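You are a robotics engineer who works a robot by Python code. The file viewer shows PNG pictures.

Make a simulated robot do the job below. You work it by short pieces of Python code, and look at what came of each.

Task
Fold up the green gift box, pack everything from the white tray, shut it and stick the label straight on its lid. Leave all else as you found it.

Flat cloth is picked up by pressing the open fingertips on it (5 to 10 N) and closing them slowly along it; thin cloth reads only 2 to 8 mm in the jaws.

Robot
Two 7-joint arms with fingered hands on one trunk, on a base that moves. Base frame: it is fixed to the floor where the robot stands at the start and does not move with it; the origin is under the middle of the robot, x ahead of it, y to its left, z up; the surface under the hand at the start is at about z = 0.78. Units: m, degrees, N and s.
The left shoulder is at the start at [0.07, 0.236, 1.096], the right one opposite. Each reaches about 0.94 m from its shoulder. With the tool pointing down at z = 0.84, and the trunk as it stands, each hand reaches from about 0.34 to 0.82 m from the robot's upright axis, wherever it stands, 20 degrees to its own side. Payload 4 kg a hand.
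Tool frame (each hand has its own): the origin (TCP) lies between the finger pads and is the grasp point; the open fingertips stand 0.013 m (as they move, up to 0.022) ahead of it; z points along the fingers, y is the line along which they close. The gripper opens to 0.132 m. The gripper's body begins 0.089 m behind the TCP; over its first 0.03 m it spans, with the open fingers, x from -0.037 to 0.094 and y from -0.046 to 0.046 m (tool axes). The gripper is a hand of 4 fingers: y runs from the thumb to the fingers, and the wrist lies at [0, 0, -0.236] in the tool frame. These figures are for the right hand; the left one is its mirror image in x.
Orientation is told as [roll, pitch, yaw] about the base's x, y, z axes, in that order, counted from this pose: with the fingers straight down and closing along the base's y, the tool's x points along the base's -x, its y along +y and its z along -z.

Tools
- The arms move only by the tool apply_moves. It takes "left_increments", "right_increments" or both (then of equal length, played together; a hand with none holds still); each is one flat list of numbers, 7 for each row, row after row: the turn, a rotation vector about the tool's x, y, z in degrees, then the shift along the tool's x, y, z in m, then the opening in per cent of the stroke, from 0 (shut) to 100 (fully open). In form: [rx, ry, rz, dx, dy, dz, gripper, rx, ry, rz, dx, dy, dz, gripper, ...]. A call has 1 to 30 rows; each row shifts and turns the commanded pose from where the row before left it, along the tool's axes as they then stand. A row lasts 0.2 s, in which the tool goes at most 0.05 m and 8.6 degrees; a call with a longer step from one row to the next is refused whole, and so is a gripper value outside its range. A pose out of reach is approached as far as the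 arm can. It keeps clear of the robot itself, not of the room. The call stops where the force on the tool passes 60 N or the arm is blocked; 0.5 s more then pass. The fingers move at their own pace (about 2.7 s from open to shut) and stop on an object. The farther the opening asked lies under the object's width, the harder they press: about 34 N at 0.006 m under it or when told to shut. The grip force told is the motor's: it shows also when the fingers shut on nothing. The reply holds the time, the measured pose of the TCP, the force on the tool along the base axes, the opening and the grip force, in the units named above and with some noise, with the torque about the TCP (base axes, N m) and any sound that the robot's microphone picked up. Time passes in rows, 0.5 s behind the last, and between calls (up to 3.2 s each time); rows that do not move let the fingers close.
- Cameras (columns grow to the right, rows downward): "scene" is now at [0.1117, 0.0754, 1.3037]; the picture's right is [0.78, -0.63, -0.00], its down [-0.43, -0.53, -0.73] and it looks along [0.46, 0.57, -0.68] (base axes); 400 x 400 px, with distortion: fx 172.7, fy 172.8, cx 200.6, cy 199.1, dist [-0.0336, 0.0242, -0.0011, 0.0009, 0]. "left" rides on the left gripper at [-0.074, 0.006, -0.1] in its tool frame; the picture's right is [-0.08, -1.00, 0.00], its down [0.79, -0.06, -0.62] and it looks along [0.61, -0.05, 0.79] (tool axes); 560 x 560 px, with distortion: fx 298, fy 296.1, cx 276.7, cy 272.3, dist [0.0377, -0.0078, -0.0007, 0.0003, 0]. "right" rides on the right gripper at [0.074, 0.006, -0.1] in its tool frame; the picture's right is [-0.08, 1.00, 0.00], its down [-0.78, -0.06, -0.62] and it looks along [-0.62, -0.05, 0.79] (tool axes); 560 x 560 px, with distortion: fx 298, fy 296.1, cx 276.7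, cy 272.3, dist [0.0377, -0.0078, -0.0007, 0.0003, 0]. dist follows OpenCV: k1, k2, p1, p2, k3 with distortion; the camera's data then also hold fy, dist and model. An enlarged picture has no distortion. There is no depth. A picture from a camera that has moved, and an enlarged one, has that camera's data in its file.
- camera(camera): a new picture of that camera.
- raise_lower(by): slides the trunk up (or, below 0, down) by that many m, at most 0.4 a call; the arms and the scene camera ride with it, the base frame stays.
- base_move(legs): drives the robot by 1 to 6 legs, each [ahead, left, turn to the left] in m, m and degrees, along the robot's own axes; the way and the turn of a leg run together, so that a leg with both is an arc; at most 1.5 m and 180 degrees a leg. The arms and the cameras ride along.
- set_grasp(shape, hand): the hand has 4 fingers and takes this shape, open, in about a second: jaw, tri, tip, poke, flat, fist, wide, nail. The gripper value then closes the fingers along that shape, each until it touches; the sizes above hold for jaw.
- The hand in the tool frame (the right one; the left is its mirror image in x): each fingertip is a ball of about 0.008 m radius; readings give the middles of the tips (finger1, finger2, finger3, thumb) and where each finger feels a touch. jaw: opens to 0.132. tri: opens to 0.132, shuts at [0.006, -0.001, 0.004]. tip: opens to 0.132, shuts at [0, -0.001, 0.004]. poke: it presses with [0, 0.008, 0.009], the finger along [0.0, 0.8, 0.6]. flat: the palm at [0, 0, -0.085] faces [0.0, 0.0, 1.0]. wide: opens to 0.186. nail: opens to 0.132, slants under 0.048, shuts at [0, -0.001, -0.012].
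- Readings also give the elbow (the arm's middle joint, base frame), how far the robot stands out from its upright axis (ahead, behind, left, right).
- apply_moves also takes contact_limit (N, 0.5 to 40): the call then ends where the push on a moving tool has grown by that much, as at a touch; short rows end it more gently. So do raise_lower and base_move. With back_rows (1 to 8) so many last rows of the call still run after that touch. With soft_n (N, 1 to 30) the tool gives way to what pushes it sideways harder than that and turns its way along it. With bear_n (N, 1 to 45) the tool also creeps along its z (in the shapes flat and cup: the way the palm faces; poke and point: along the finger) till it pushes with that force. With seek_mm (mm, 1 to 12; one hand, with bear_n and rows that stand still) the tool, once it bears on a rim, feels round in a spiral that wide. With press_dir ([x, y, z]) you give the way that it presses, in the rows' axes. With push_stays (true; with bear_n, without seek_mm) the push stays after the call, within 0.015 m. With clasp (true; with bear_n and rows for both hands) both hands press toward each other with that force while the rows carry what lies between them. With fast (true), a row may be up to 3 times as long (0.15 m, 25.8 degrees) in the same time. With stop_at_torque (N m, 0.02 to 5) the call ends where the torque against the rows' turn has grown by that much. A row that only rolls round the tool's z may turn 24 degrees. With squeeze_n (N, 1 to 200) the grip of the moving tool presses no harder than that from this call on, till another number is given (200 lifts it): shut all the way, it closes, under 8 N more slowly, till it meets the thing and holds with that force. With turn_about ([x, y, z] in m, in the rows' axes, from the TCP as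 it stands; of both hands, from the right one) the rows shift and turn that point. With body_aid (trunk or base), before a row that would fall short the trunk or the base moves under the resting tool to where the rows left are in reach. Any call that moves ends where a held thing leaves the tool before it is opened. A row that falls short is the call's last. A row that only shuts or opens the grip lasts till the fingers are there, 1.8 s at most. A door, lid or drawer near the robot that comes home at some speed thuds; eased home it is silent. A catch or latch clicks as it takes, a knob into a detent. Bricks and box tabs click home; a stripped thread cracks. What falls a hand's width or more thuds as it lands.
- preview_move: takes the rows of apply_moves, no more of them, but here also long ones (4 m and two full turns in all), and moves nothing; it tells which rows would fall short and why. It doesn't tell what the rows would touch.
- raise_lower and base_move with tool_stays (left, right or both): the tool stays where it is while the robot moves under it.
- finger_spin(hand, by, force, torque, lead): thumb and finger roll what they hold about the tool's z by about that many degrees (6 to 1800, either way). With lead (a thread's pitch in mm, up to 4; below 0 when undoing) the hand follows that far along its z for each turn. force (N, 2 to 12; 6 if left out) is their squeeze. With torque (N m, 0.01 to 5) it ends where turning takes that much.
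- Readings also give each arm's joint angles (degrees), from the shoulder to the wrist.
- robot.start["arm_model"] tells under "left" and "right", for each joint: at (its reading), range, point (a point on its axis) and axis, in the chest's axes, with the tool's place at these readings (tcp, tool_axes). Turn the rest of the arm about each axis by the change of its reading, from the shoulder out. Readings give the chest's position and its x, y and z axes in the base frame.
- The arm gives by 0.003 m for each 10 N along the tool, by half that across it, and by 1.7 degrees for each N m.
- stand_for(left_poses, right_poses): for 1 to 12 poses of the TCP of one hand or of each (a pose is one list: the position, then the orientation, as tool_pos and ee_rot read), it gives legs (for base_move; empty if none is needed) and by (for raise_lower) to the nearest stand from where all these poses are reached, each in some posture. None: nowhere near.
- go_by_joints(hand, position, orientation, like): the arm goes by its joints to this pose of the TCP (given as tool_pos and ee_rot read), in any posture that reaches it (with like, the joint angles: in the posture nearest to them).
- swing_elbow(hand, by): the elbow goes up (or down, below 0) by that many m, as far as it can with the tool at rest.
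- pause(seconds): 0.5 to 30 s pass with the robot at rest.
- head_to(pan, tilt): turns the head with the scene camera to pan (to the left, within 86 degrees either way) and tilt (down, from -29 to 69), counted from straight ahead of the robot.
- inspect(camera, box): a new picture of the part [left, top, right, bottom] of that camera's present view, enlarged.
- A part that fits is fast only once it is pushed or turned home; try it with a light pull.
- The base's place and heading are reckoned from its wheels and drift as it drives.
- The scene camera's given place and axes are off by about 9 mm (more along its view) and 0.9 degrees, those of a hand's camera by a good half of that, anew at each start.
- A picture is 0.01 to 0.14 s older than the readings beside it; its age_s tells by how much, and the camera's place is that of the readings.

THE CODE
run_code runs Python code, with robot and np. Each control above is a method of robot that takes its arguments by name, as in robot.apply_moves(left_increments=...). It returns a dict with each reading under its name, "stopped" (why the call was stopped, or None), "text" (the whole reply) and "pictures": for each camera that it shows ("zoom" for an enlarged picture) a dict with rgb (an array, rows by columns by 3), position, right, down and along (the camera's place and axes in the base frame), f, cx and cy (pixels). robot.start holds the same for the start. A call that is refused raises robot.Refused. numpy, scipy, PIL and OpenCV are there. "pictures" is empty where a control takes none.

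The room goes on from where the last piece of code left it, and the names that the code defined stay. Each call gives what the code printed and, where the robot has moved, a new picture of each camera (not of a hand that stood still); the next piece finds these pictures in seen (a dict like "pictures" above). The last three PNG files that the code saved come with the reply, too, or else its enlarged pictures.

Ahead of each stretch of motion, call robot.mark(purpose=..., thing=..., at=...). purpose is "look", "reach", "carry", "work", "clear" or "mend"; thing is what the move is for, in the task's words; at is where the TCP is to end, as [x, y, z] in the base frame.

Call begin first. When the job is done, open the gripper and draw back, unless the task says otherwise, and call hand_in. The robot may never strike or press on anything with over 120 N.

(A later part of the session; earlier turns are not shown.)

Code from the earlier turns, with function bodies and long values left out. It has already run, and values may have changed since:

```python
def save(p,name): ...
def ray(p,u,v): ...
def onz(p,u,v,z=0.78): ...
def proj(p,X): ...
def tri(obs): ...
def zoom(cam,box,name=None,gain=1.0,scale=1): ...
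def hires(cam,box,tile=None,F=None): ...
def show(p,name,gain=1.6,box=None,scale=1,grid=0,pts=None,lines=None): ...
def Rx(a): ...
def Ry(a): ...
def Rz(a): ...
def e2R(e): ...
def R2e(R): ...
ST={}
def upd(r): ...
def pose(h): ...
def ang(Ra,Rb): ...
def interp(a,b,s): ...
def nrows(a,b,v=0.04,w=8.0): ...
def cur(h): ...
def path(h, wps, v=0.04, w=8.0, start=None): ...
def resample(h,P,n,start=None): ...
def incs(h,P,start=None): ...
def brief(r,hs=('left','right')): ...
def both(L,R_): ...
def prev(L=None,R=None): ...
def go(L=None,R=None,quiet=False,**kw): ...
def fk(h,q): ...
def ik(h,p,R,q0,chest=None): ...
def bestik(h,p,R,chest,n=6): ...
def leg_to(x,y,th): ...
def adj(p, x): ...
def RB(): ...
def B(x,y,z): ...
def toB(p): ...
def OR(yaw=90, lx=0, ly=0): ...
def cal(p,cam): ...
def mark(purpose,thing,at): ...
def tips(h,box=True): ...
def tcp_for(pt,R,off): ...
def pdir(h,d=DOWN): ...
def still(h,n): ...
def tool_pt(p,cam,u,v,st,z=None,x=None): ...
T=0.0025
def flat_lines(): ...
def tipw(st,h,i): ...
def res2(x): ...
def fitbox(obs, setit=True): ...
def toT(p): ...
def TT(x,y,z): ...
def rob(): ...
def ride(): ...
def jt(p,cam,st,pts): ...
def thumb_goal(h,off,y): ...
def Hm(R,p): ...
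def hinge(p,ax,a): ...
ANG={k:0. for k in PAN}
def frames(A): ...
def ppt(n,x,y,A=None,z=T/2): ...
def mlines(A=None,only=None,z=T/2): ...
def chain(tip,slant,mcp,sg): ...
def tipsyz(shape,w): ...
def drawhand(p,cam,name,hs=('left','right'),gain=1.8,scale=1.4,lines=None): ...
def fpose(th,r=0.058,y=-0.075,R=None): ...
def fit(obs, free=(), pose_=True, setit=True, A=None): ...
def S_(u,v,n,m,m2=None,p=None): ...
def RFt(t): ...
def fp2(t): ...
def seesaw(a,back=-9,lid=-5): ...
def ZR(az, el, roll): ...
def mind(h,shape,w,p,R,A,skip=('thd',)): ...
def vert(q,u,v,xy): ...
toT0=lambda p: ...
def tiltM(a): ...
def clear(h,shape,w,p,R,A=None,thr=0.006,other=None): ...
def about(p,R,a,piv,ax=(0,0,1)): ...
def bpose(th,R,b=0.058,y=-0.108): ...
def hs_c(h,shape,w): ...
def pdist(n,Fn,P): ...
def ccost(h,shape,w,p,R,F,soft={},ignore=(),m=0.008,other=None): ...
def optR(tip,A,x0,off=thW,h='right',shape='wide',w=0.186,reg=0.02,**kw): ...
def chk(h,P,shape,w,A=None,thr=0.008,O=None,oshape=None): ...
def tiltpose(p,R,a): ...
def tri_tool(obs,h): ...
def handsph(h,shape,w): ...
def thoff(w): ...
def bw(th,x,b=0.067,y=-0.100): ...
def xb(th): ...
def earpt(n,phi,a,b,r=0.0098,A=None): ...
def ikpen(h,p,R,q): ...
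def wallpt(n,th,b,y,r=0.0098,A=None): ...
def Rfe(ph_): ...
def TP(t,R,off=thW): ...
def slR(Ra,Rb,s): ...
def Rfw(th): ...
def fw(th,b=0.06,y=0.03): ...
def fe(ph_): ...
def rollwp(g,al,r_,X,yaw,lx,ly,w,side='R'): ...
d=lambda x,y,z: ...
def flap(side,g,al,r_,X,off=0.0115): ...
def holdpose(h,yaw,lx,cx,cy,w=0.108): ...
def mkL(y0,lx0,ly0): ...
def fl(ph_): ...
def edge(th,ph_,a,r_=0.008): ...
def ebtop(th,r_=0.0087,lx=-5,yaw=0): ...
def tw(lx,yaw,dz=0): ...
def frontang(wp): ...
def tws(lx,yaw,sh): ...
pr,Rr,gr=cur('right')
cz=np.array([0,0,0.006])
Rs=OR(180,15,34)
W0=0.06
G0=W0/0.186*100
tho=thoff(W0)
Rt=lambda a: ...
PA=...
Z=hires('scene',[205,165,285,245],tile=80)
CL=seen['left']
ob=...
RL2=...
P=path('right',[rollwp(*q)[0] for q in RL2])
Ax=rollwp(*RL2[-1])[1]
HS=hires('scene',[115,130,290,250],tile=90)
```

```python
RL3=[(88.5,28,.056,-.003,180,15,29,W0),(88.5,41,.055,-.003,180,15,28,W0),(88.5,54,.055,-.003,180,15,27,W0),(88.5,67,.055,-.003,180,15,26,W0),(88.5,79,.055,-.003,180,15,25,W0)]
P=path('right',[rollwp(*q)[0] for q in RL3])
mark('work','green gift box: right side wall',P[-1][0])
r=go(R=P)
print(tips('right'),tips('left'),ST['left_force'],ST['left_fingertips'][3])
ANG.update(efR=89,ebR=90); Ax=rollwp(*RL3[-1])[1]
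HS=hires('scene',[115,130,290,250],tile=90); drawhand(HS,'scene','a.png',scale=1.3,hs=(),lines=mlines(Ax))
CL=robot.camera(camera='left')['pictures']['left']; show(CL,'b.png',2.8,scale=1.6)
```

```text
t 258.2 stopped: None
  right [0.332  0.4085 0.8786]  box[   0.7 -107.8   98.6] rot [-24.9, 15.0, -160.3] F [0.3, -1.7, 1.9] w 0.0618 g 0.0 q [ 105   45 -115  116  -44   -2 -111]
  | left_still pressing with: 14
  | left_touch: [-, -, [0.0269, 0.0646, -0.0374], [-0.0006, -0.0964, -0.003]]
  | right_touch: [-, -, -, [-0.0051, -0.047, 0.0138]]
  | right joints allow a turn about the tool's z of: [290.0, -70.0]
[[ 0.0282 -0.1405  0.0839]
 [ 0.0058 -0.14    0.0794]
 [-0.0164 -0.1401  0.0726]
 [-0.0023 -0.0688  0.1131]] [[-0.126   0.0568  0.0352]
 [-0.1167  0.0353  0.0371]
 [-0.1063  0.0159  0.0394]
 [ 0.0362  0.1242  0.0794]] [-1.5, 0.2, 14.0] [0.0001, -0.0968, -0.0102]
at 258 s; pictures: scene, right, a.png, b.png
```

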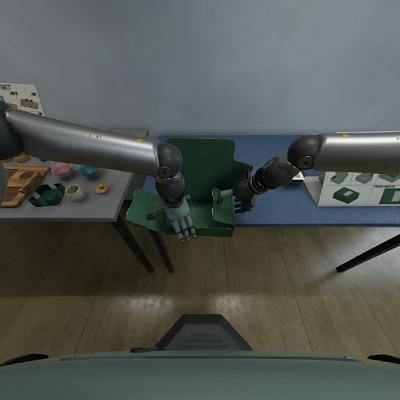

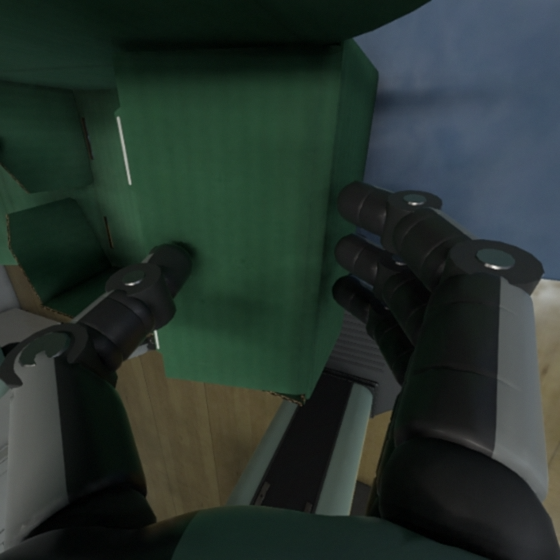

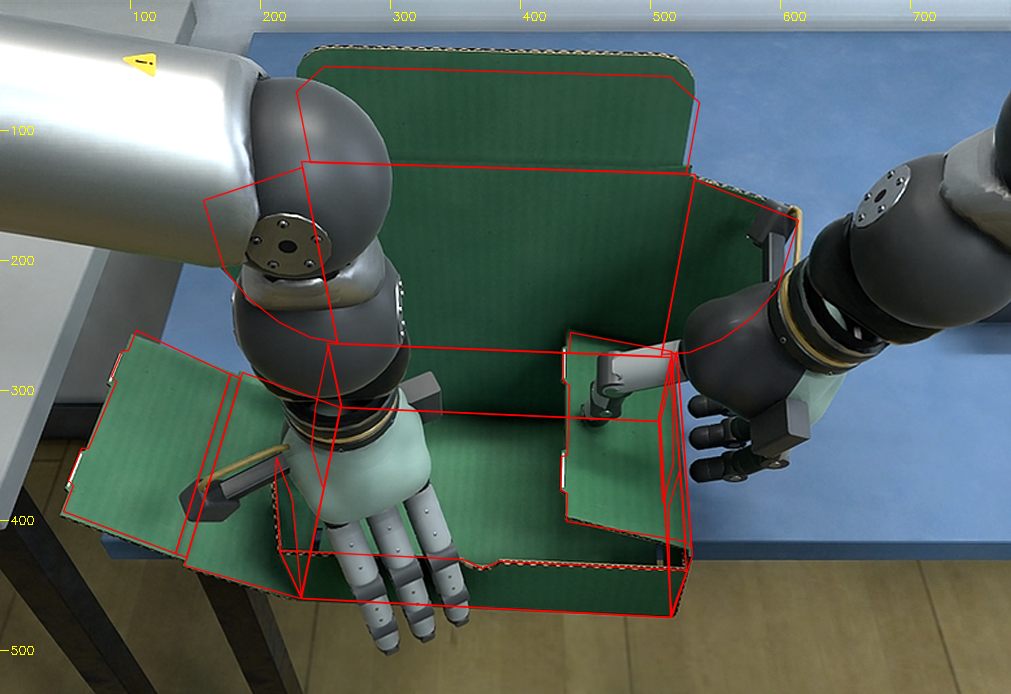

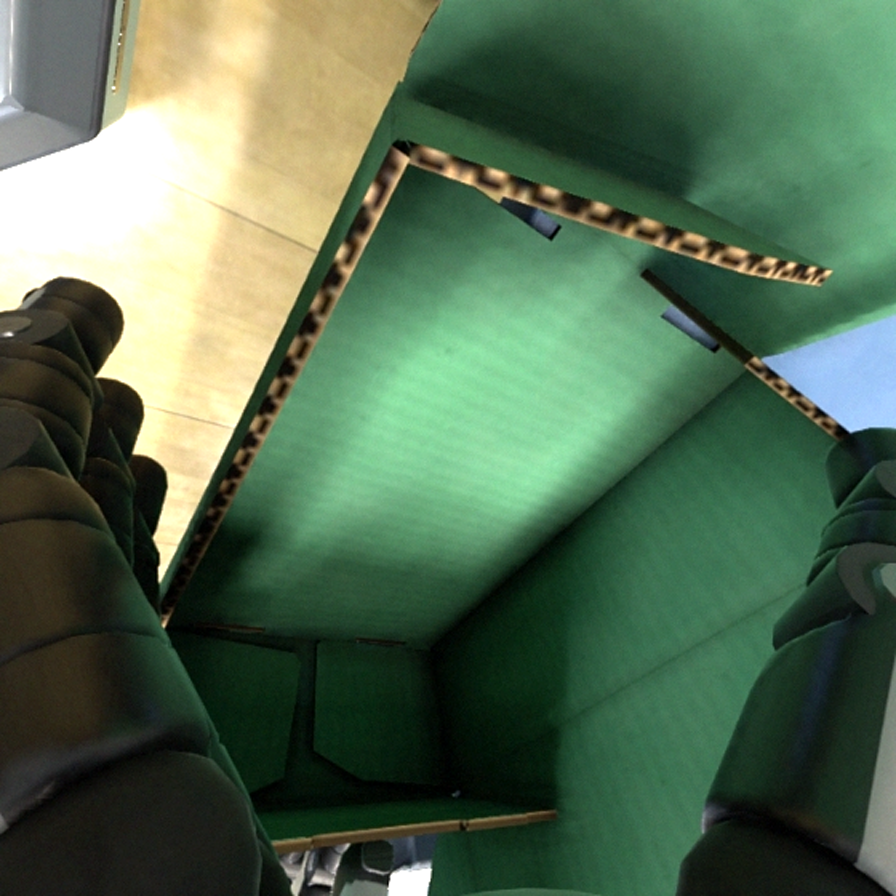

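```python
def strad(side,al,zf,X=-0.005,lx=19,r_=0.055,g=88.5,dyf=0.0):
    sy=1 if side=='L' else -1
    t,Ax=flap(side,g,al,r_,X,off=0.0098); tb=toB(t); yf=sy*(0.1258+0.0085+zf*np.tan(np.radians(90-g))+dyf)
    dy=abs(yf-tb[1]); dz=(tb[2]-zf)/np.cos(np.radians(lx)); w=np.hypot(dy,dz)-0.018; ly=-sy*np.degrees(np.arctan2(dz,dy))
    R_=OR(180 if side=='R' else 0,lx,ly); return (TP(t,R_,thoff(w)),R_,w/0.186*100,1),Ax,t,w,ly
SQ=[(91,.068),(103,.060),(115,.053),(127,.046),(139,.04),(150,.035),(160,.032),(169,.03),(176,.029)]
for al,zf in SQ:
    wp,Ax,t,w,ly=strad('R',al,zf); print(al,np.round(toB(t)*1000),round(w,4),round(ly,1),clear('right','wide',w,wp[0],wp[1],Ax,0.004,('left','wide',0.158,*pose('left'))))
P=path('right',[strad('R',*q)[0] for q in SQ[:4]])
mark('work','green gift box: right side wall',P[-1][0])
r=go(R=P,squeeze_n=10)
print(tips('right'),tips('left')[3],ST['left_force'])
Ax=strad('R',*SQ[3])[1]
HS=hires('scene',[115,130,290,250],tile=90); drawhand(HS,'scene','a.png',scale=1.3,hs=(),lines=mlines(Ax))
CL=robot.camera(camera='left')['pictures']['left']; show(CL,'b.png',2.8,scale=1.6)
```

```text
91 [ -5. -66.  98.] 0.0585 24.1 ['efR~f3d 2', 'outR~f1d -0', 'spR~f1d 3', 'inR~thd 0']
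103 [ -5. -64.  85.] 0.0582 20.6 ['efR~f3d 2', 'ebR~f1d 3', 'outR~f1d 0', 'inR~thd 0']
115 [ -5. -65.  73.] 0.0555 16.7 ['efR~f3d 2', 'ebR~f1d 3', 'outR~f1d 0', 'inR~thd 0']
127 [ -5. -68.  61.] 0.0509 13.4 ['efR~f3d 2', 'ebR~f1d 3', 'outR~f1d 0', 'inR~thd 0']
139 [ -5. -74.  50.] 0.0443 10.0 ['efR~f3d 2', 'ebR~f1d 3', 'outR~f1d 0', 'inR~thd 1']
150 [ -5. -81.  42.] 0.0367 7.2 ['efR~f3d 2', 'ebR~f1d 3', 'outR~f1d 0', 'inR~thd 1']
160 [ -5. -88.  35.] 0.0287 3.7 ['efR~f3d 2', 'ebR~f1d 3', 'outR~f1d 0', 'inR~thd 0']
169 [ -5. -96.  30.] 0.0209 0.1 ['efR~f3d 2', 'ebR~f1d 3', 'outR~f1d 0', 'inR~thd 1']
176 [  -5. -103.   27.] 0.0146 -3.3 ['efR~f3d 2', 'ebR~f1d 3', 'outR~f1d 0', 'inR~thd 1']
t 259.5 stopped: None
  right [0.3281 0.4103 0.8375]  box[  -2.4 -104.8   57.5] rot [-13.4, 19.3, -160.0] F [2.2, -4.0, 5.2] w 0.0465 g 3.6 q [ 104   35 -117  116  -51  -15 -103]
  | left_still pressing with: 14
  | left_touch: [-, -, -, [0.0001, -0.0958, -0.003]]
  | right_touch: [[0.0231, 0.0246, 0.0072], [-0.0005, 0.0248, 0.0075], [-0.0235, 0.0248, 0.0062], [-0.0022, -0.0258, 0.0083]]
  | right joints allow a turn about the tool's z of: [280.0, -80.0]
[[ 0.0232 -0.1344  0.0534]
 [ 0.0017 -0.1342  0.046 ]
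 [-0.0197 -0.1347  0.0384]
 [-0.003  -0.0726  0.062 ]] [0.0363 0.1242 0.0795] [-0.7, -0.3, 13.1]
at 260 s; pictures: scene, right, a.png, b.png
```

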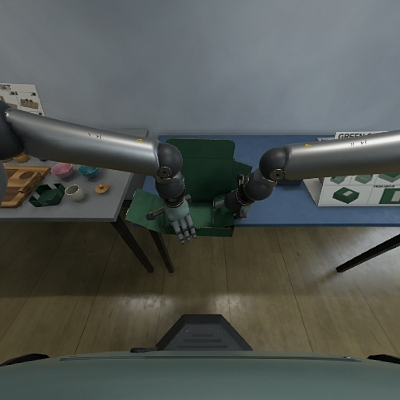

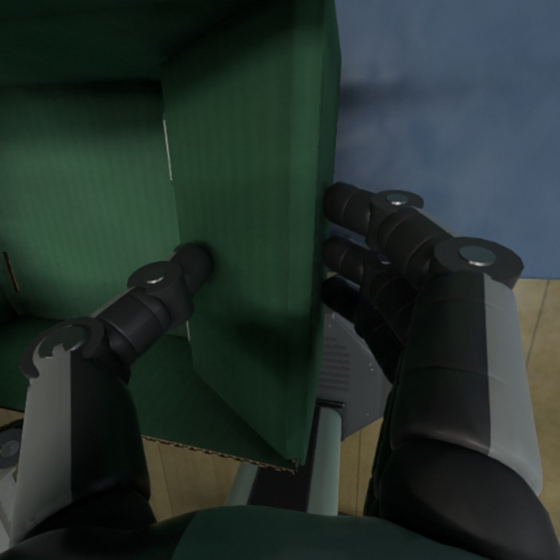

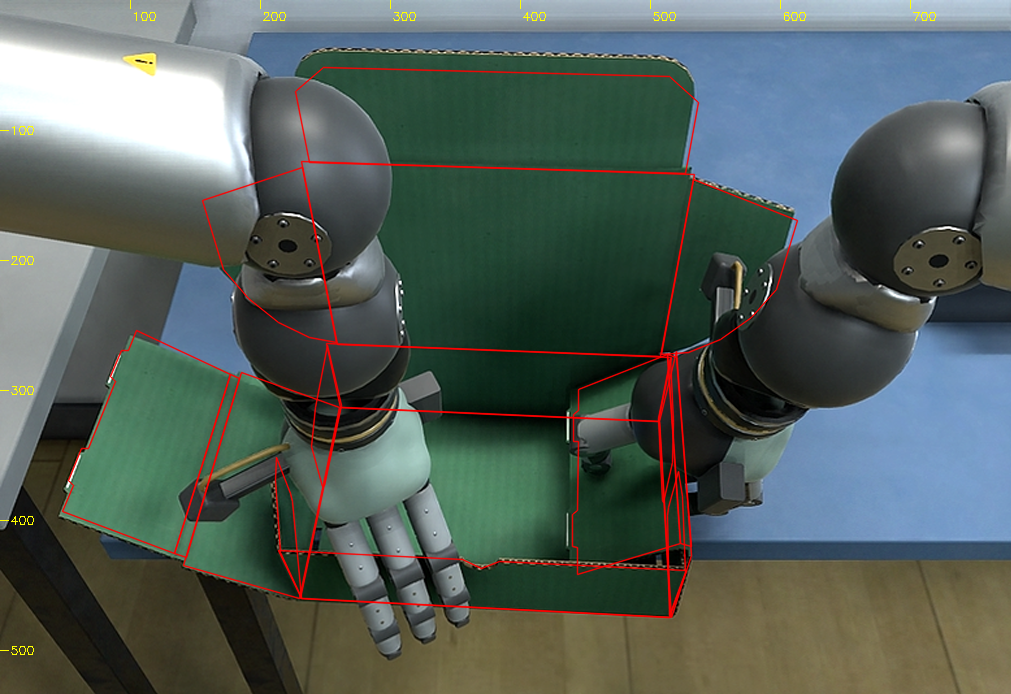

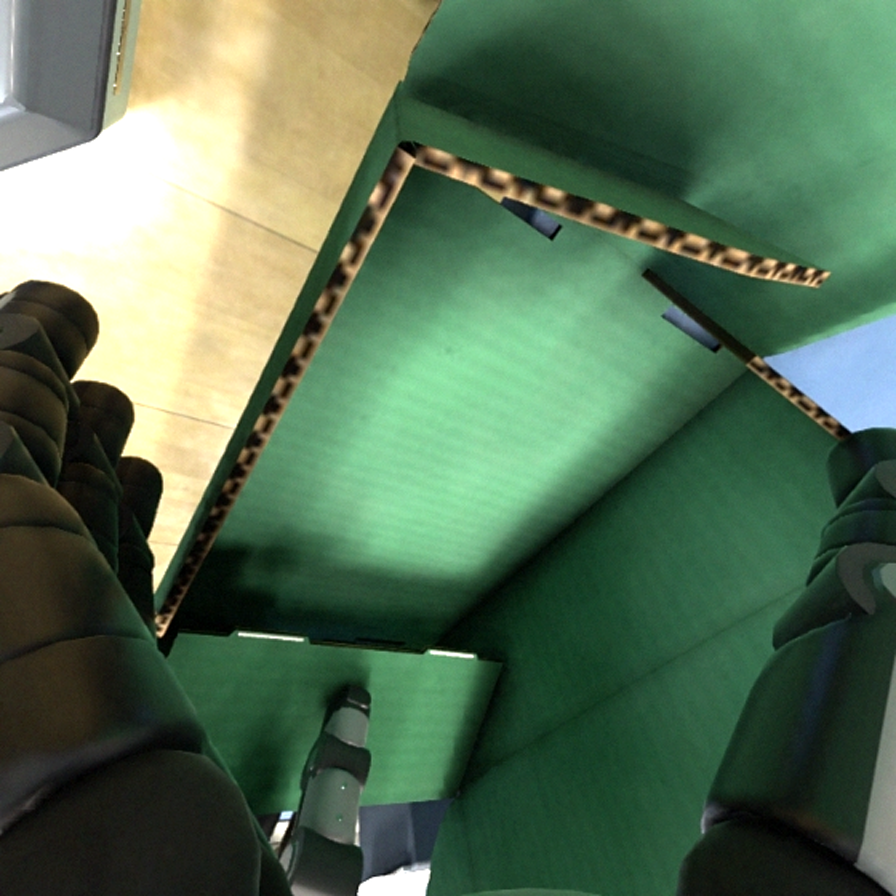

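```python
P=path('right',[strad('R',*q,dyf=0.0008)[0][:3]+(2,) for q in SQ[4:]])
mark('work','green gift box: right side wall',P[-1][0])
r=go(R=P)
print([l for l in r['text'].split('\n') if 'sound' in l or 'click' in l or 'heard' in l])
print(tips('right'),tips('left')[3],ST['left_force'],ST['left_fingertips'])
Ax=strad('R',*SQ[-1])[1]
HS=hires('scene',[115,130,290,250],tile=90); drawhand(HS,'scene','a.png',scale=1.3,hs=(),lines=[])
CL=hires('left',[60,340,340,540],tile=150); show(CL,'b.png',3.5,scale=1.0)
```

```text
t 260.2 stopped: stopped in row 1 (left hand): the held thing left the tool; the commanded pose is now the measured one
  right [0.3279 0.4106 0.8378]  box[  -2.5 -104.4   57.8] rot [-13.4, 19.3, -159.9] F [0.0, -1.3, 1.6] w 0.049 g 0.1 q [ 104   35 -117  116  -51  -15 -103]
  | left_still pressing with: 14
  | left_touch: [-, -, -, [0.0, -0.0935, -0.0023]]
  | right_touch: [[0.0228, 0.0258, 0.0072], [0.0001, 0.026, 0.0073], [-0.0233, 0.0259, 0.0068], [-0.002, -0.0283, 0.0091]]
  | right joints allow a turn about the tool's z of: [280.0, -80.0]
  | stopped in row 1 (left hand): the held thing left the tool; the commanded pose is now the measured one
[]
[[ 0.0235 -0.1351  0.0526]
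 [ 0.0018 -0.1352  0.0462]
 [-0.0196 -0.1349  0.0367]
 [-0.0041 -0.0716  0.0625]] [0.0356 0.1237 0.0785] [0.8, 1.2, 15.4] [[-0.0237, 0.0877, -0.0044], [0.0002, 0.0885, -0.0037], [0.0237, 0.0883, -0.0027], [0.0, -0.0947, -0.0099]]
at 260 s; pictures: scene, right, a.png, b.png
```

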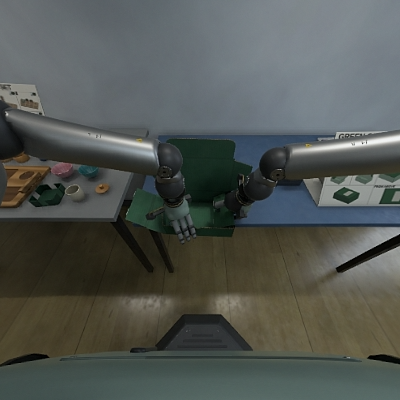

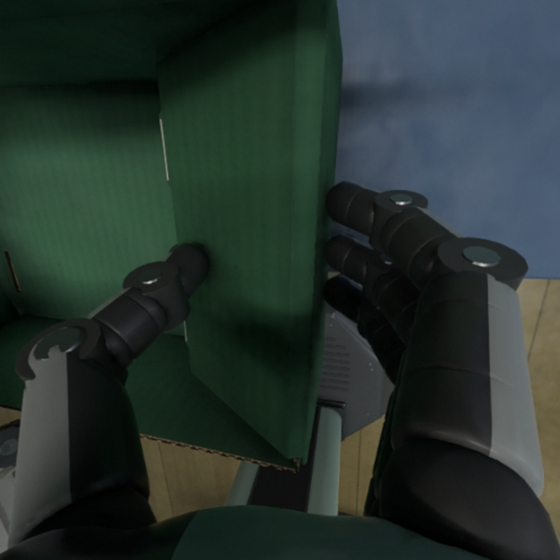

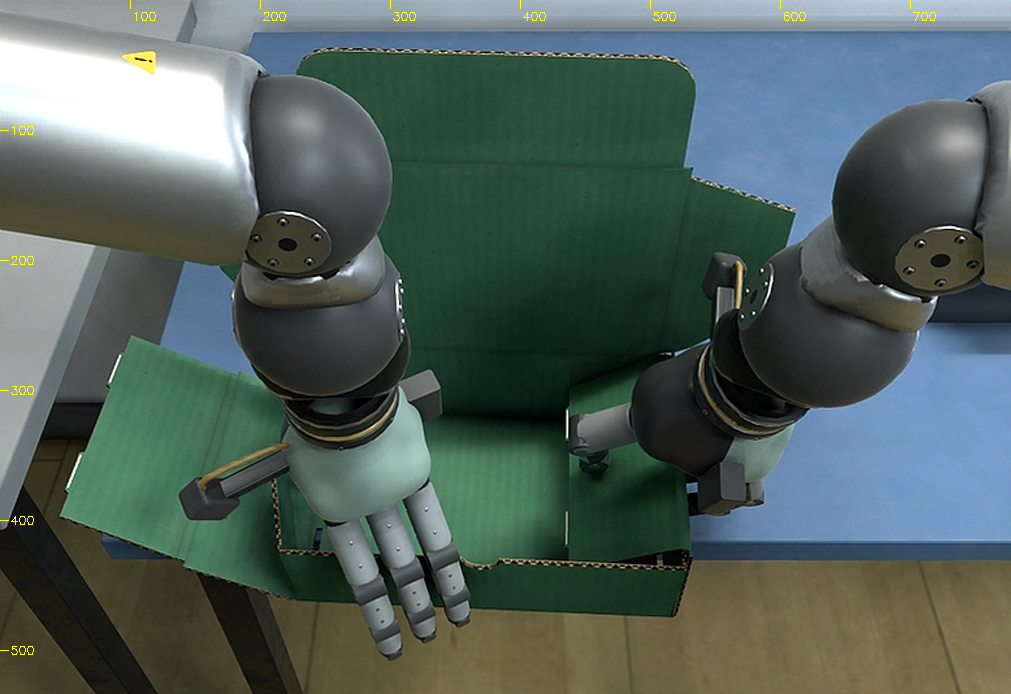

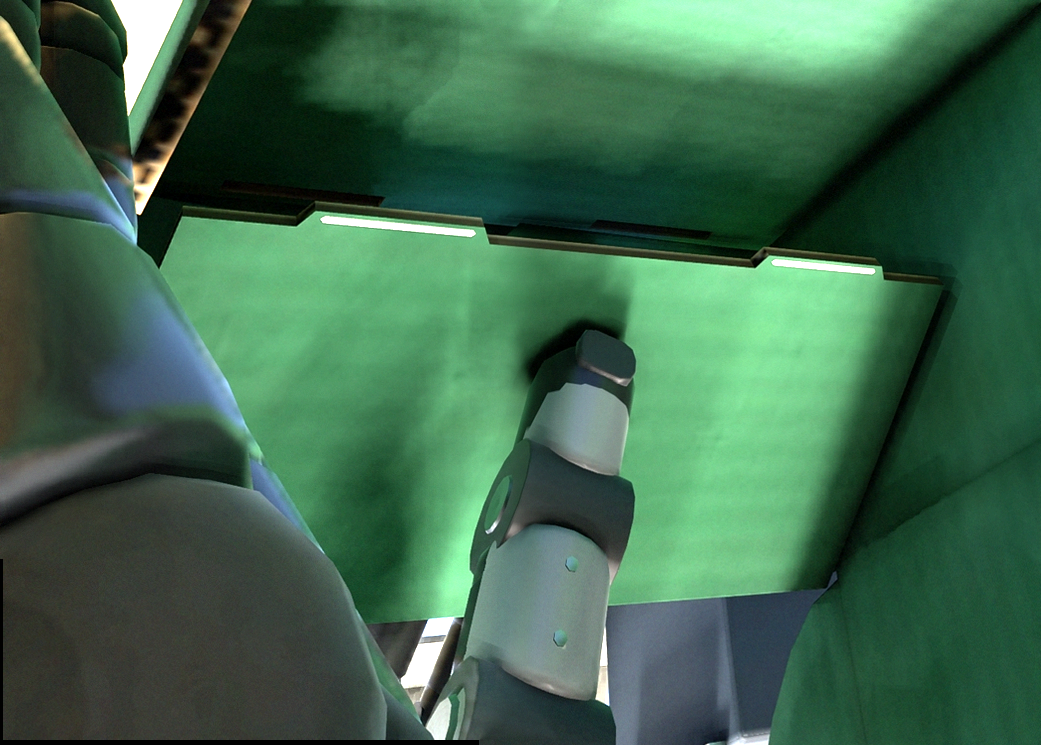

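```python
def sounds(r): return [l for l in r['text'].split('\n') if any(s in l.lower() for s in ('sound','click','heard','thud','microph'))]
P=path('right',[strad('R',*q,dyf=0.0008)[0][:3]+(2,) for q in SQ[4:]])
mark('work','green gift box: right side wall',P[-1][0])
r=go(R=P)
print(sounds(r))
print(tips('right'),tips('left')[3],ST['left_force'])
HS=hires('scene',[115,130,290,250],tile=90); drawhand(HS,'scene','a.png',scale=1.3,hs=(),lines=[])
CL=hires('left',[60,340,340,540],tile=150); show(CL,'b.png',3.5,scale=1.0)
```

```text
t 262.8 stopped: None
  right [0.3302 0.3984 0.8132]  box[  -4.5 -116.7   33.2] rot [3.4, 19.1, -159.9] F [-1.2, 4.5, 2.1] w 0.0277 g 9.9 q [ 103   20 -119  110  -66  -16  -89]
  | left_still pressing with: 14
  | left_touch: [-, -, -, [-0.0005, -0.0858, 0.0033]]
  | right_touch: [-, -, -, [-0.0012, -0.0124, 0.0033]]
  | right joints allow a turn about the tool's z of: [260.0, -90.0]
[]
[[ 0.0174 -0.1362  0.0372]
 [-0.0026 -0.1358  0.0304]
 [-0.0259 -0.1362  0.0223]
 [-0.003  -0.0968  0.0299]] [0.0324 0.1199 0.0787] [1.7, 0.8, 16.6]
at 263 s; pictures: scene, right, left, a.png, b.png
```

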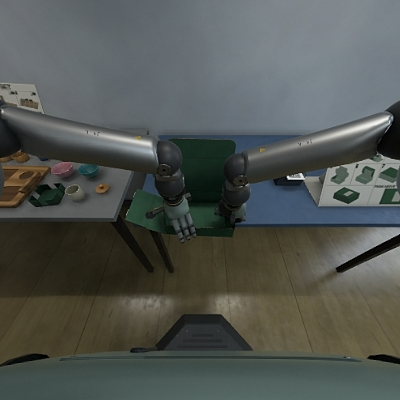

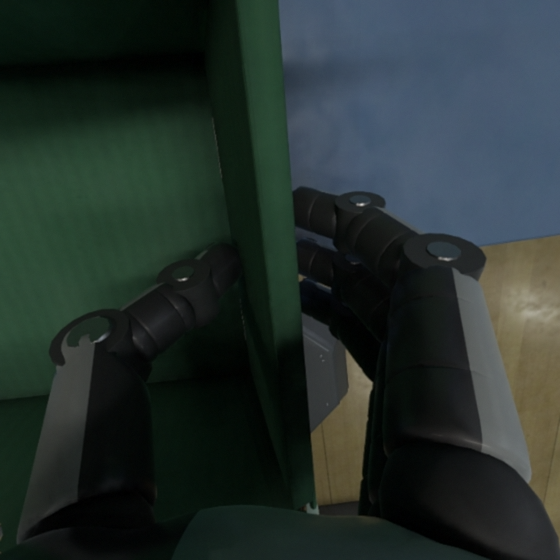

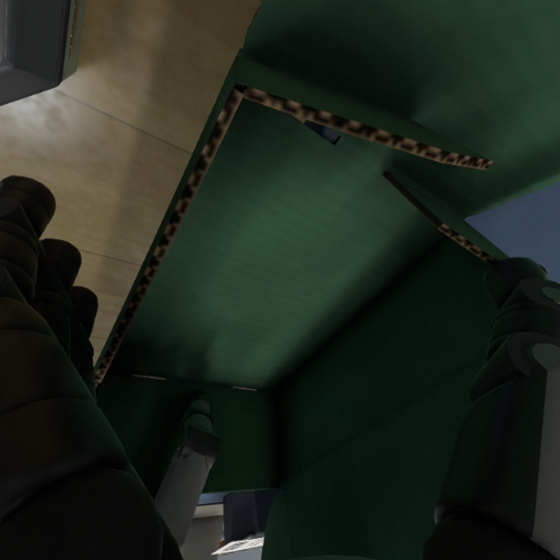

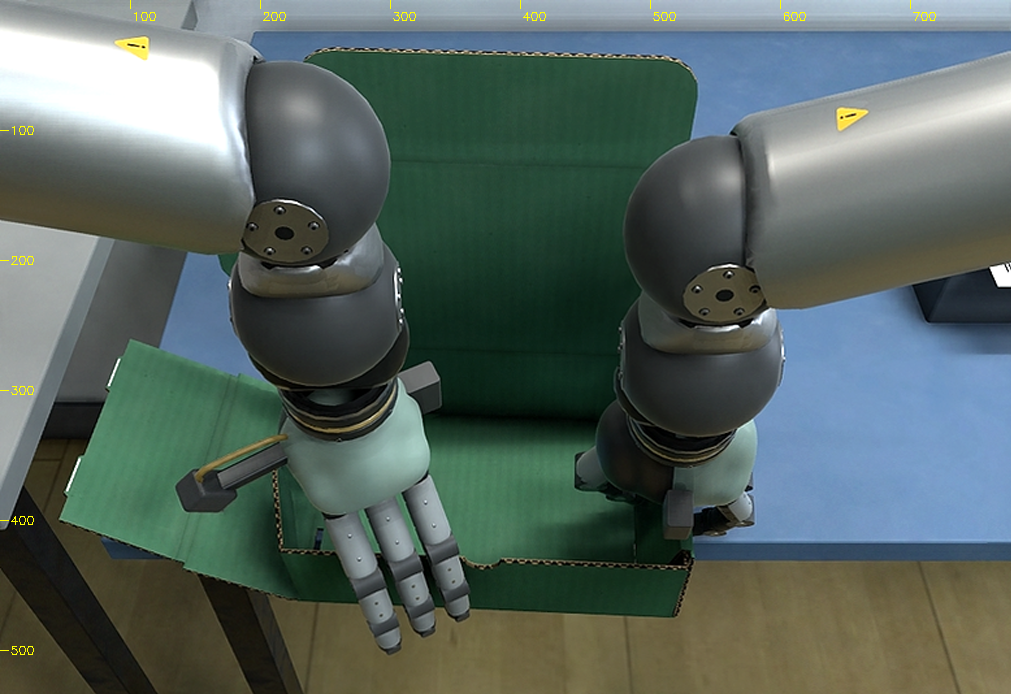

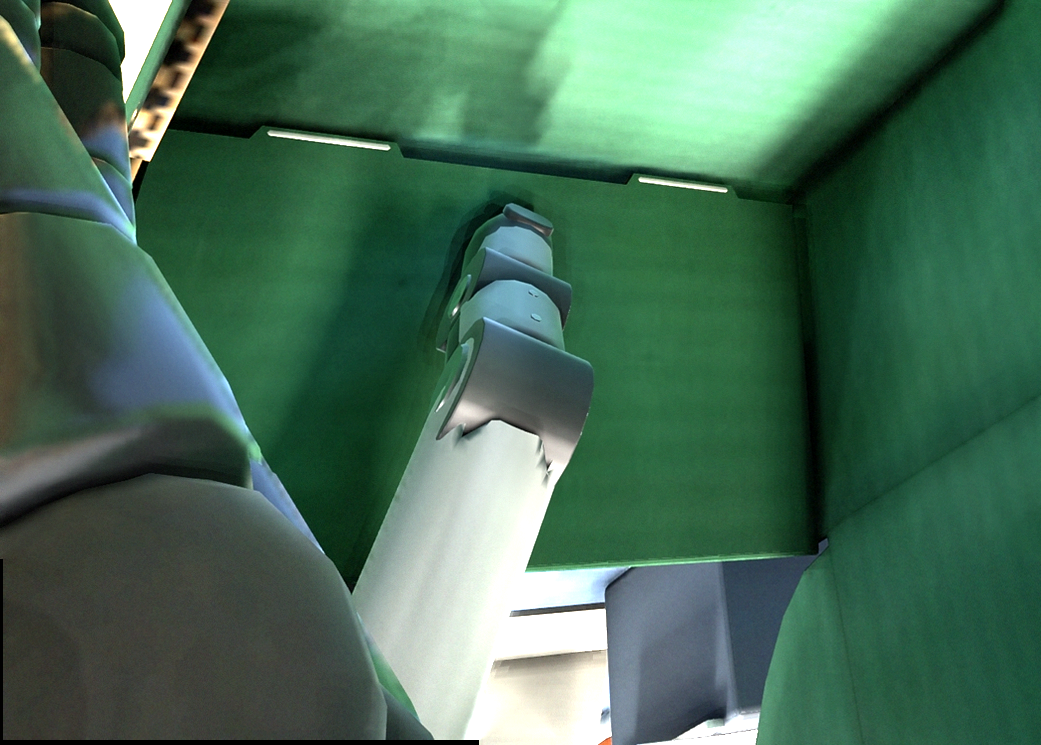

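```python
p,R,g=cur('right'); Rp=OR(180,19,0)
P=[(p+d(0,-0.002,0),slR(R,Rp,.5),8),(p+d(0,-0.004,0),Rp,3),(p+d(0,-0.0045,0),Rp,0),(p+d(0,-0.0045,0),Rp,0),(p+d(0,-0.0045,0),Rp,0)]
mark('work','green gift box: right inner wall tabs',P[-1][0])
r=go(R=P,squeeze_n=28)
print(sounds(r))
print(tips('right'),tips('left')[3],ST['left_force'])
HS=hires('scene',[115,130,290,250],tile=90); drawhand(HS,'scene','a.png',scale=1.3,hs=(),lines=[])
CL=hires('left',[60,340,340,540],tile=150); show(CL,'b.png',3.5,scale=1.0)
```

```text
t 265.0 stopped: None
  right [0.3323 0.3924 0.8139]  box[  -4.5 -123.    33.9] rot [0.1, 18.9, -160.1] F [-0.9, 2.7, 0.4] w 0.014 g 28.2 q [ 103   24 -119  112  -63  -17  -92]
  | left_mean force: [0.25, 0.33, 13.43]
  | left_still pressing with: 14
  | left_touch: [-, -, -, [0.0, -0.0892, 0.0018]]
  | right_mean force: [-0.94, 3.67, 0.02]
  | right_touch: [[0.0227, 0.0057, 0.0045], [0.0, 0.0053, 0.0048], [-0.0231, 0.0067, 0.0039], [-0.0001, -0.0078, 0.0033]]
  | right joints allow a turn about the tool's z of: [270.0, -90.0]
[]
[[ 0.0183 -0.1337  0.0377]
 [-0.0031 -0.1349  0.0304]
 [-0.0249 -0.1355  0.0232]
 [-0.0038 -0.109   0.0321]] [0.0315 0.1217 0.078 ] [0.6, 0.9, 14.3]
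at 265 s; pictures: scene, right, left, a.png, b.png
```

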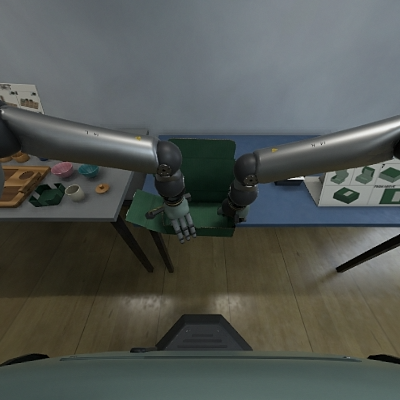

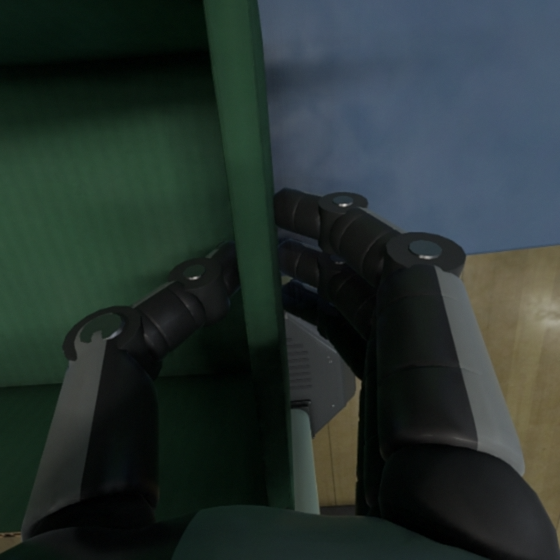

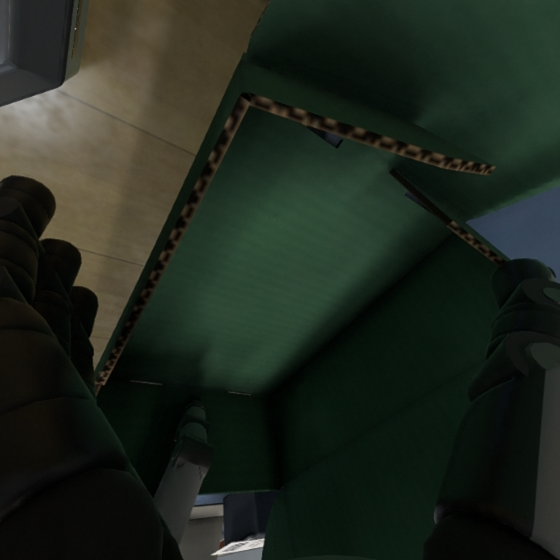

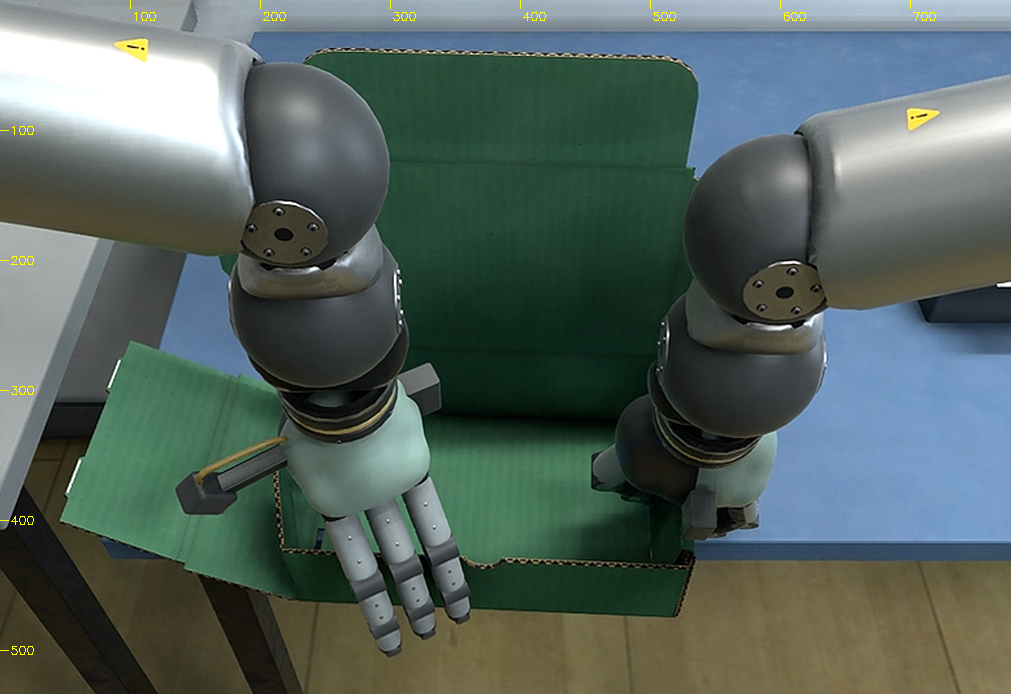

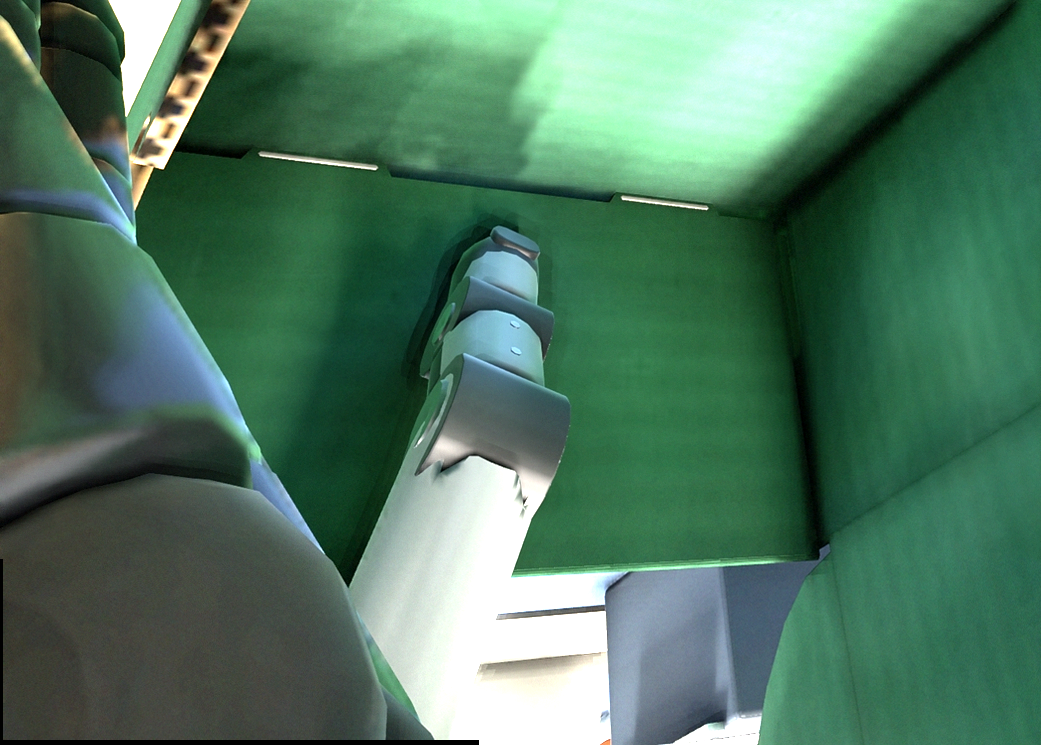

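```python
ANG.update(outR=88.5,spR=85,inR=90,efR=90,ebR=90,front=83)
C0=robot.camera(camera='left')['pictures']['left']
k=1.3
ob=[S_(694,559,'front',(-0.16,-0.1235,T/2)),S_(282,549,'front',(-0.16,0.1235,T/2)),S_(677,616,'floor',(-0.0836,-0.124,0)),S_(130,342,'inL',(0.0775,0.285)),S_(62,521,'inL',(-0.0775,0.285)),S_(298,598,'floor',(-0.0836,0.124,0)),
(C0,'left',(247,96),'front',(-0.16,0.1235,T/2)),(C0,'left',(247,55),'floor',(-0.0836,0.124)),(CL,'left',(775,218),'floor',(0.0824,-0.124),(0.0824,0.124)),(CL,'left',(1010,5),'floor',(0.0824,-0.124),(0.0824,0.124))]
fit(ob,free=['front','outL'])
for uv in ((255,149),(385,164),(618,193),(715,203),(392,167),(610,197)): print(uv,np.round(toB(onz(cal(CL,'left'),*uv,0.7825))*1000,1))
print(np.round(tips('right')*1000,1))
CR=hires('right',[130,0,410,520],tile=140); show(CR,'b.png',3.0,scale=0.5)
ZL=hires('left',[110,360,280,420],tile=90); show(ZL,'a.png',4.0,scale=0.95)
```

```text
moved [0.8 0.2] turned 0.7 table [  32. -274.] -2.4 {'front': 85.5, 'outL': 23.5} res [3.8, 0.9, 3.0, 0.8, 1.3, 3.5, 0.9, 3.1, 1.8, 1.3]
(255, 149) [ -58.6 -113.9    2.5]
(385, 164) [ -30.3 -113.5    2.5]
(618, 193) [  29.4 -113.7    2.5]
(715, 203) [  57.8 -112.8    2.5]
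(392, 167) [ -28.4 -114.4    2.5]
(610, 197) [  28.3 -116.1    2.5]
[[  15.8 -134.1   37.7]
 [  -5.6 -135.1   30.4]
 [ -27.4 -135.4   23.2]
 [  -6.  -109.2   32.1]]
at 265 s; pictures: b.png, a.png
```

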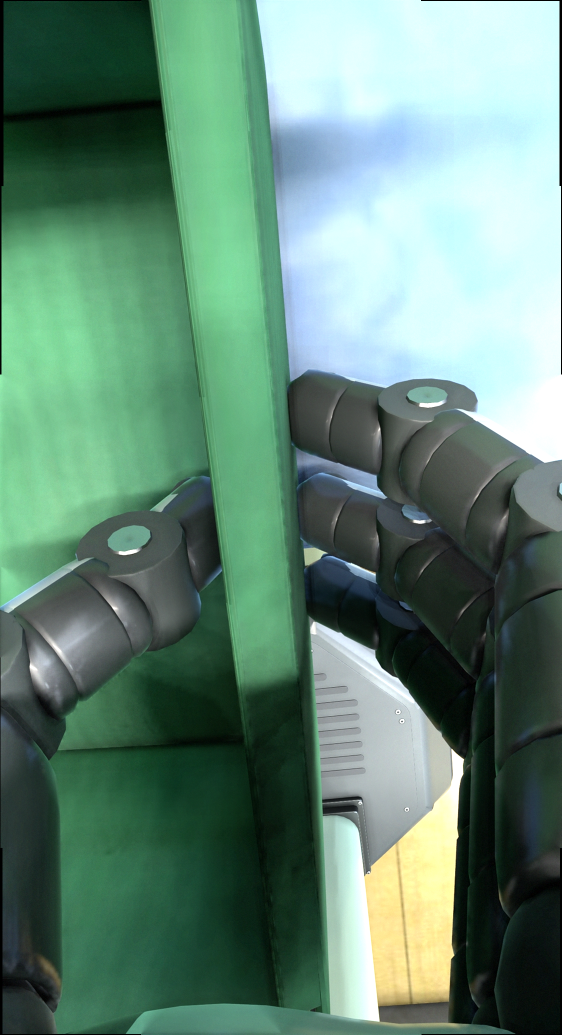

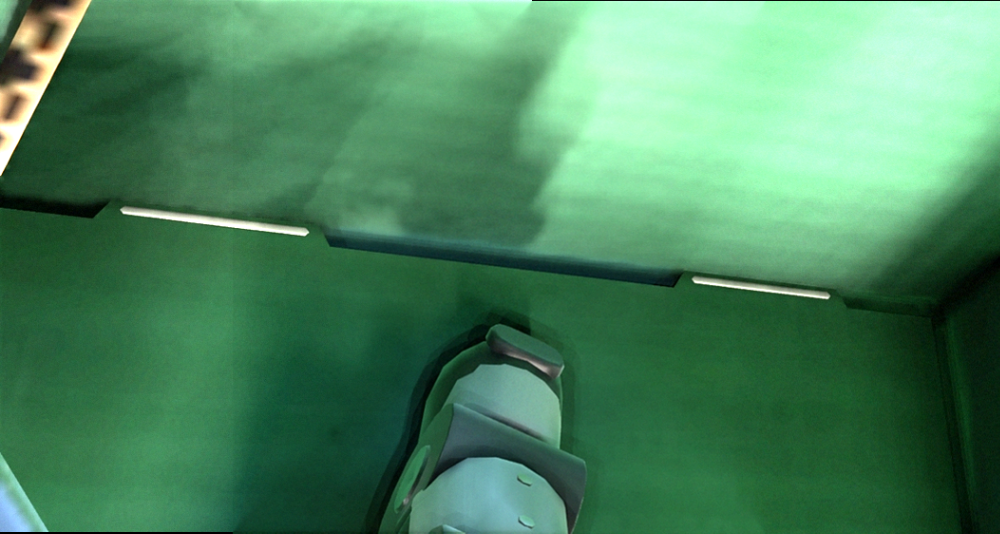

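```python
p,R,g=cur('right')
P=[(p+d(0,-0.0005,0),OR(180,19,3),0),(p+d(0,-0.001,-0.0003),OR(180,19,6),0),(p+d(0,-0.0012,-0.0005),OR(180,19,9),0),(p+d(0,-0.0012,-0.0005),OR(180,19,9),0)]
mark('work','green gift box: right inner wall tabs',P[-1][0])
r=go(R=P,squeeze_n=200)
print(sounds(r))
print(np.round(tips('right')*1000,1),tips('left')[3],ST['left_force'])
ZL=hires('left',[110,360,280,420],tile=90); show(ZL,'a.png',4.0,scale=0.95)
```

```text
t 266.0 stopped: None
  right [0.3309 0.3908 0.813 ]  box[  -8.8 -124.2   33. ] rot [-8.7, 19.1, -159.4] F [-0.8, 3.2, 2.5] w 0.0139 g 33.8 q [ 102   34 -119  115  -54  -18 -102]
  | left_still pressing with: 14
  | left_touch: [-, -, -, [-0.0007, -0.089, 0.0012]]
  | right_touch: [[0.0228, 0.0067, 0.0038], [-0.0001, 0.0053, 0.0037], [-0.0234, 0.0052, 0.0043], [-0.0004, -0.0078, 0.0024]]
  | right joints allow a turn about the tool's z of: [280.0, -80.0]
[]
[[  14.3 -135.    36.8]
 [  -7.4 -134.7   28.4]
 [ -28.4 -134.1   20.6]
 [  -8.7 -109.8   31.8]] [0.0323 0.1206 0.0774] [-0.3, 0.6, 13.4]
at 266 s; pictures: scene, right, left, a.png
```

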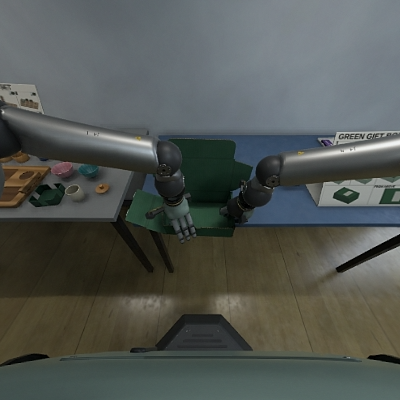

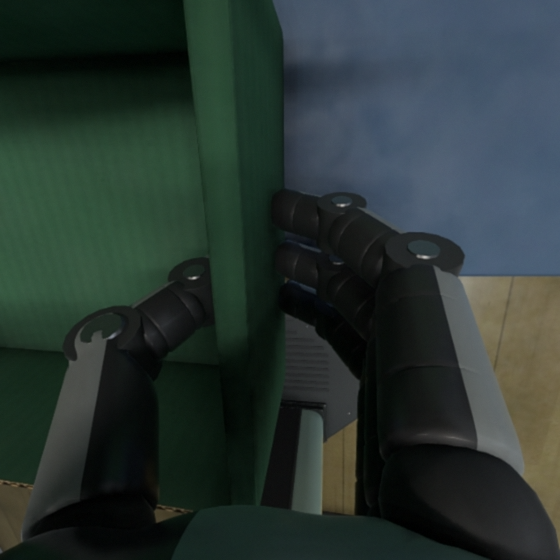

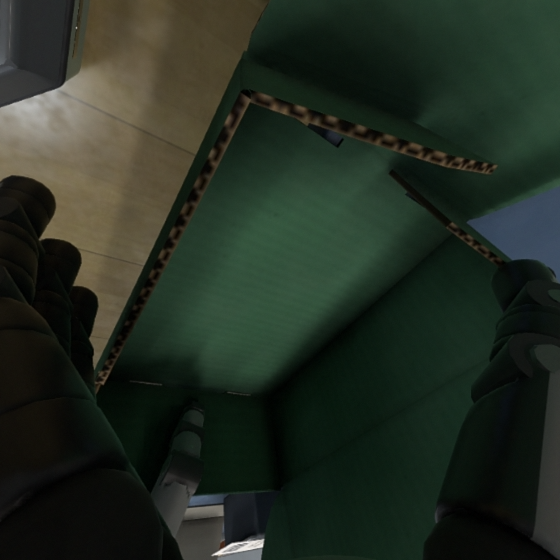

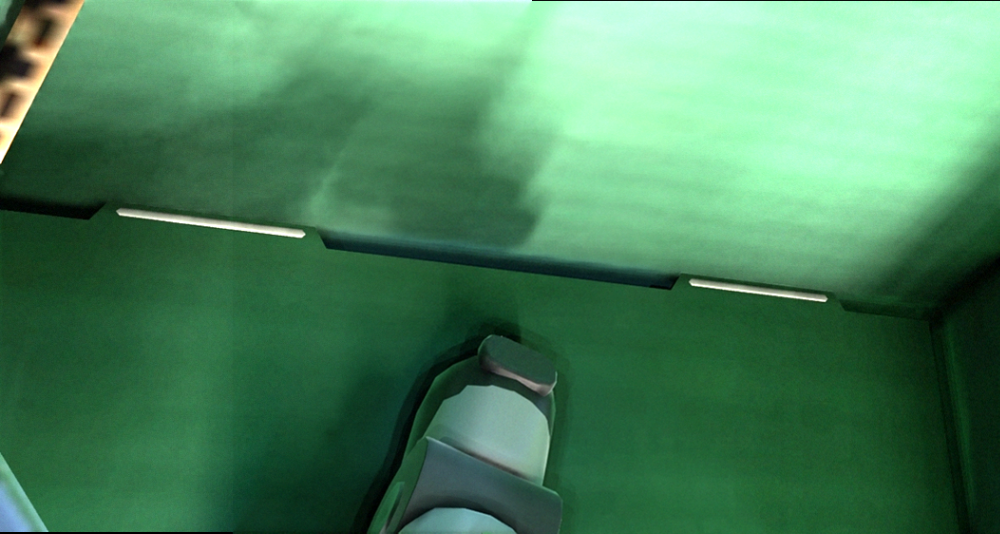

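```python
p,R,g=cur('right')
P=[(p+d(0,-0.0012,0),OR(180,19,7),0),(p+d(0,-0.0024,0),OR(180,19,5),0),(p+d(0,-0.0035,0),OR(180,19,3),0),(p+d(0,-0.0035,0),OR(180,19,3),0)]
mark('work','green gift box: right inner wall tabs',P[-1][0])
r=go(R=P,contact_limit=8)
print(sounds(r))
print(np.round(tips('right')*1000,1),tips('left')[3],ST['left_force'],ST['right_fingertips'])
ZL=hires('left',[110,360,280,420],tile=90); show(ZL,'a.png',4.0,scale=0.95)
```

```text
t 267.0 stopped: None
  right [0.3319 0.3891 0.8123]  box[  -8.4 -126.1   32.3] rot [-3.4, 19.0, -159.1] F [-0.1, 5.7, 0.6] w 0.0139 g 33.7 q [ 102   29 -119  114  -59  -18  -97]
  | left_still pressing with: 14
  | left_touch: [-, -, -, [-0.001, -0.0891, 0.0008]]
  | right_touch: [[0.023, 0.0063, 0.0038], [0.0002, 0.0052, 0.0032], [-0.023, 0.0056, 0.003], [0.0, -0.0076, 0.0018]]
  | right joints allow a turn about the tool's z of: [270.0, -80.0]
[]
[[  14.8 -136.9   35.2]
 [  -7.3 -137.    28.6]
 [ -28.4 -136.6   20.9]
 [  -7.9 -111.5   31.6]] [0.0323 0.1203 0.0775] [1.0, -1.5, 13.5] [[0.0229, 0.0111, 0.0042], [-0.0002, 0.0111, 0.0032], [-0.0226, 0.0106, 0.0037], [0.0003, -0.0145, 0.0017]]
at 267 s; pictures: scene, right, a.png
```

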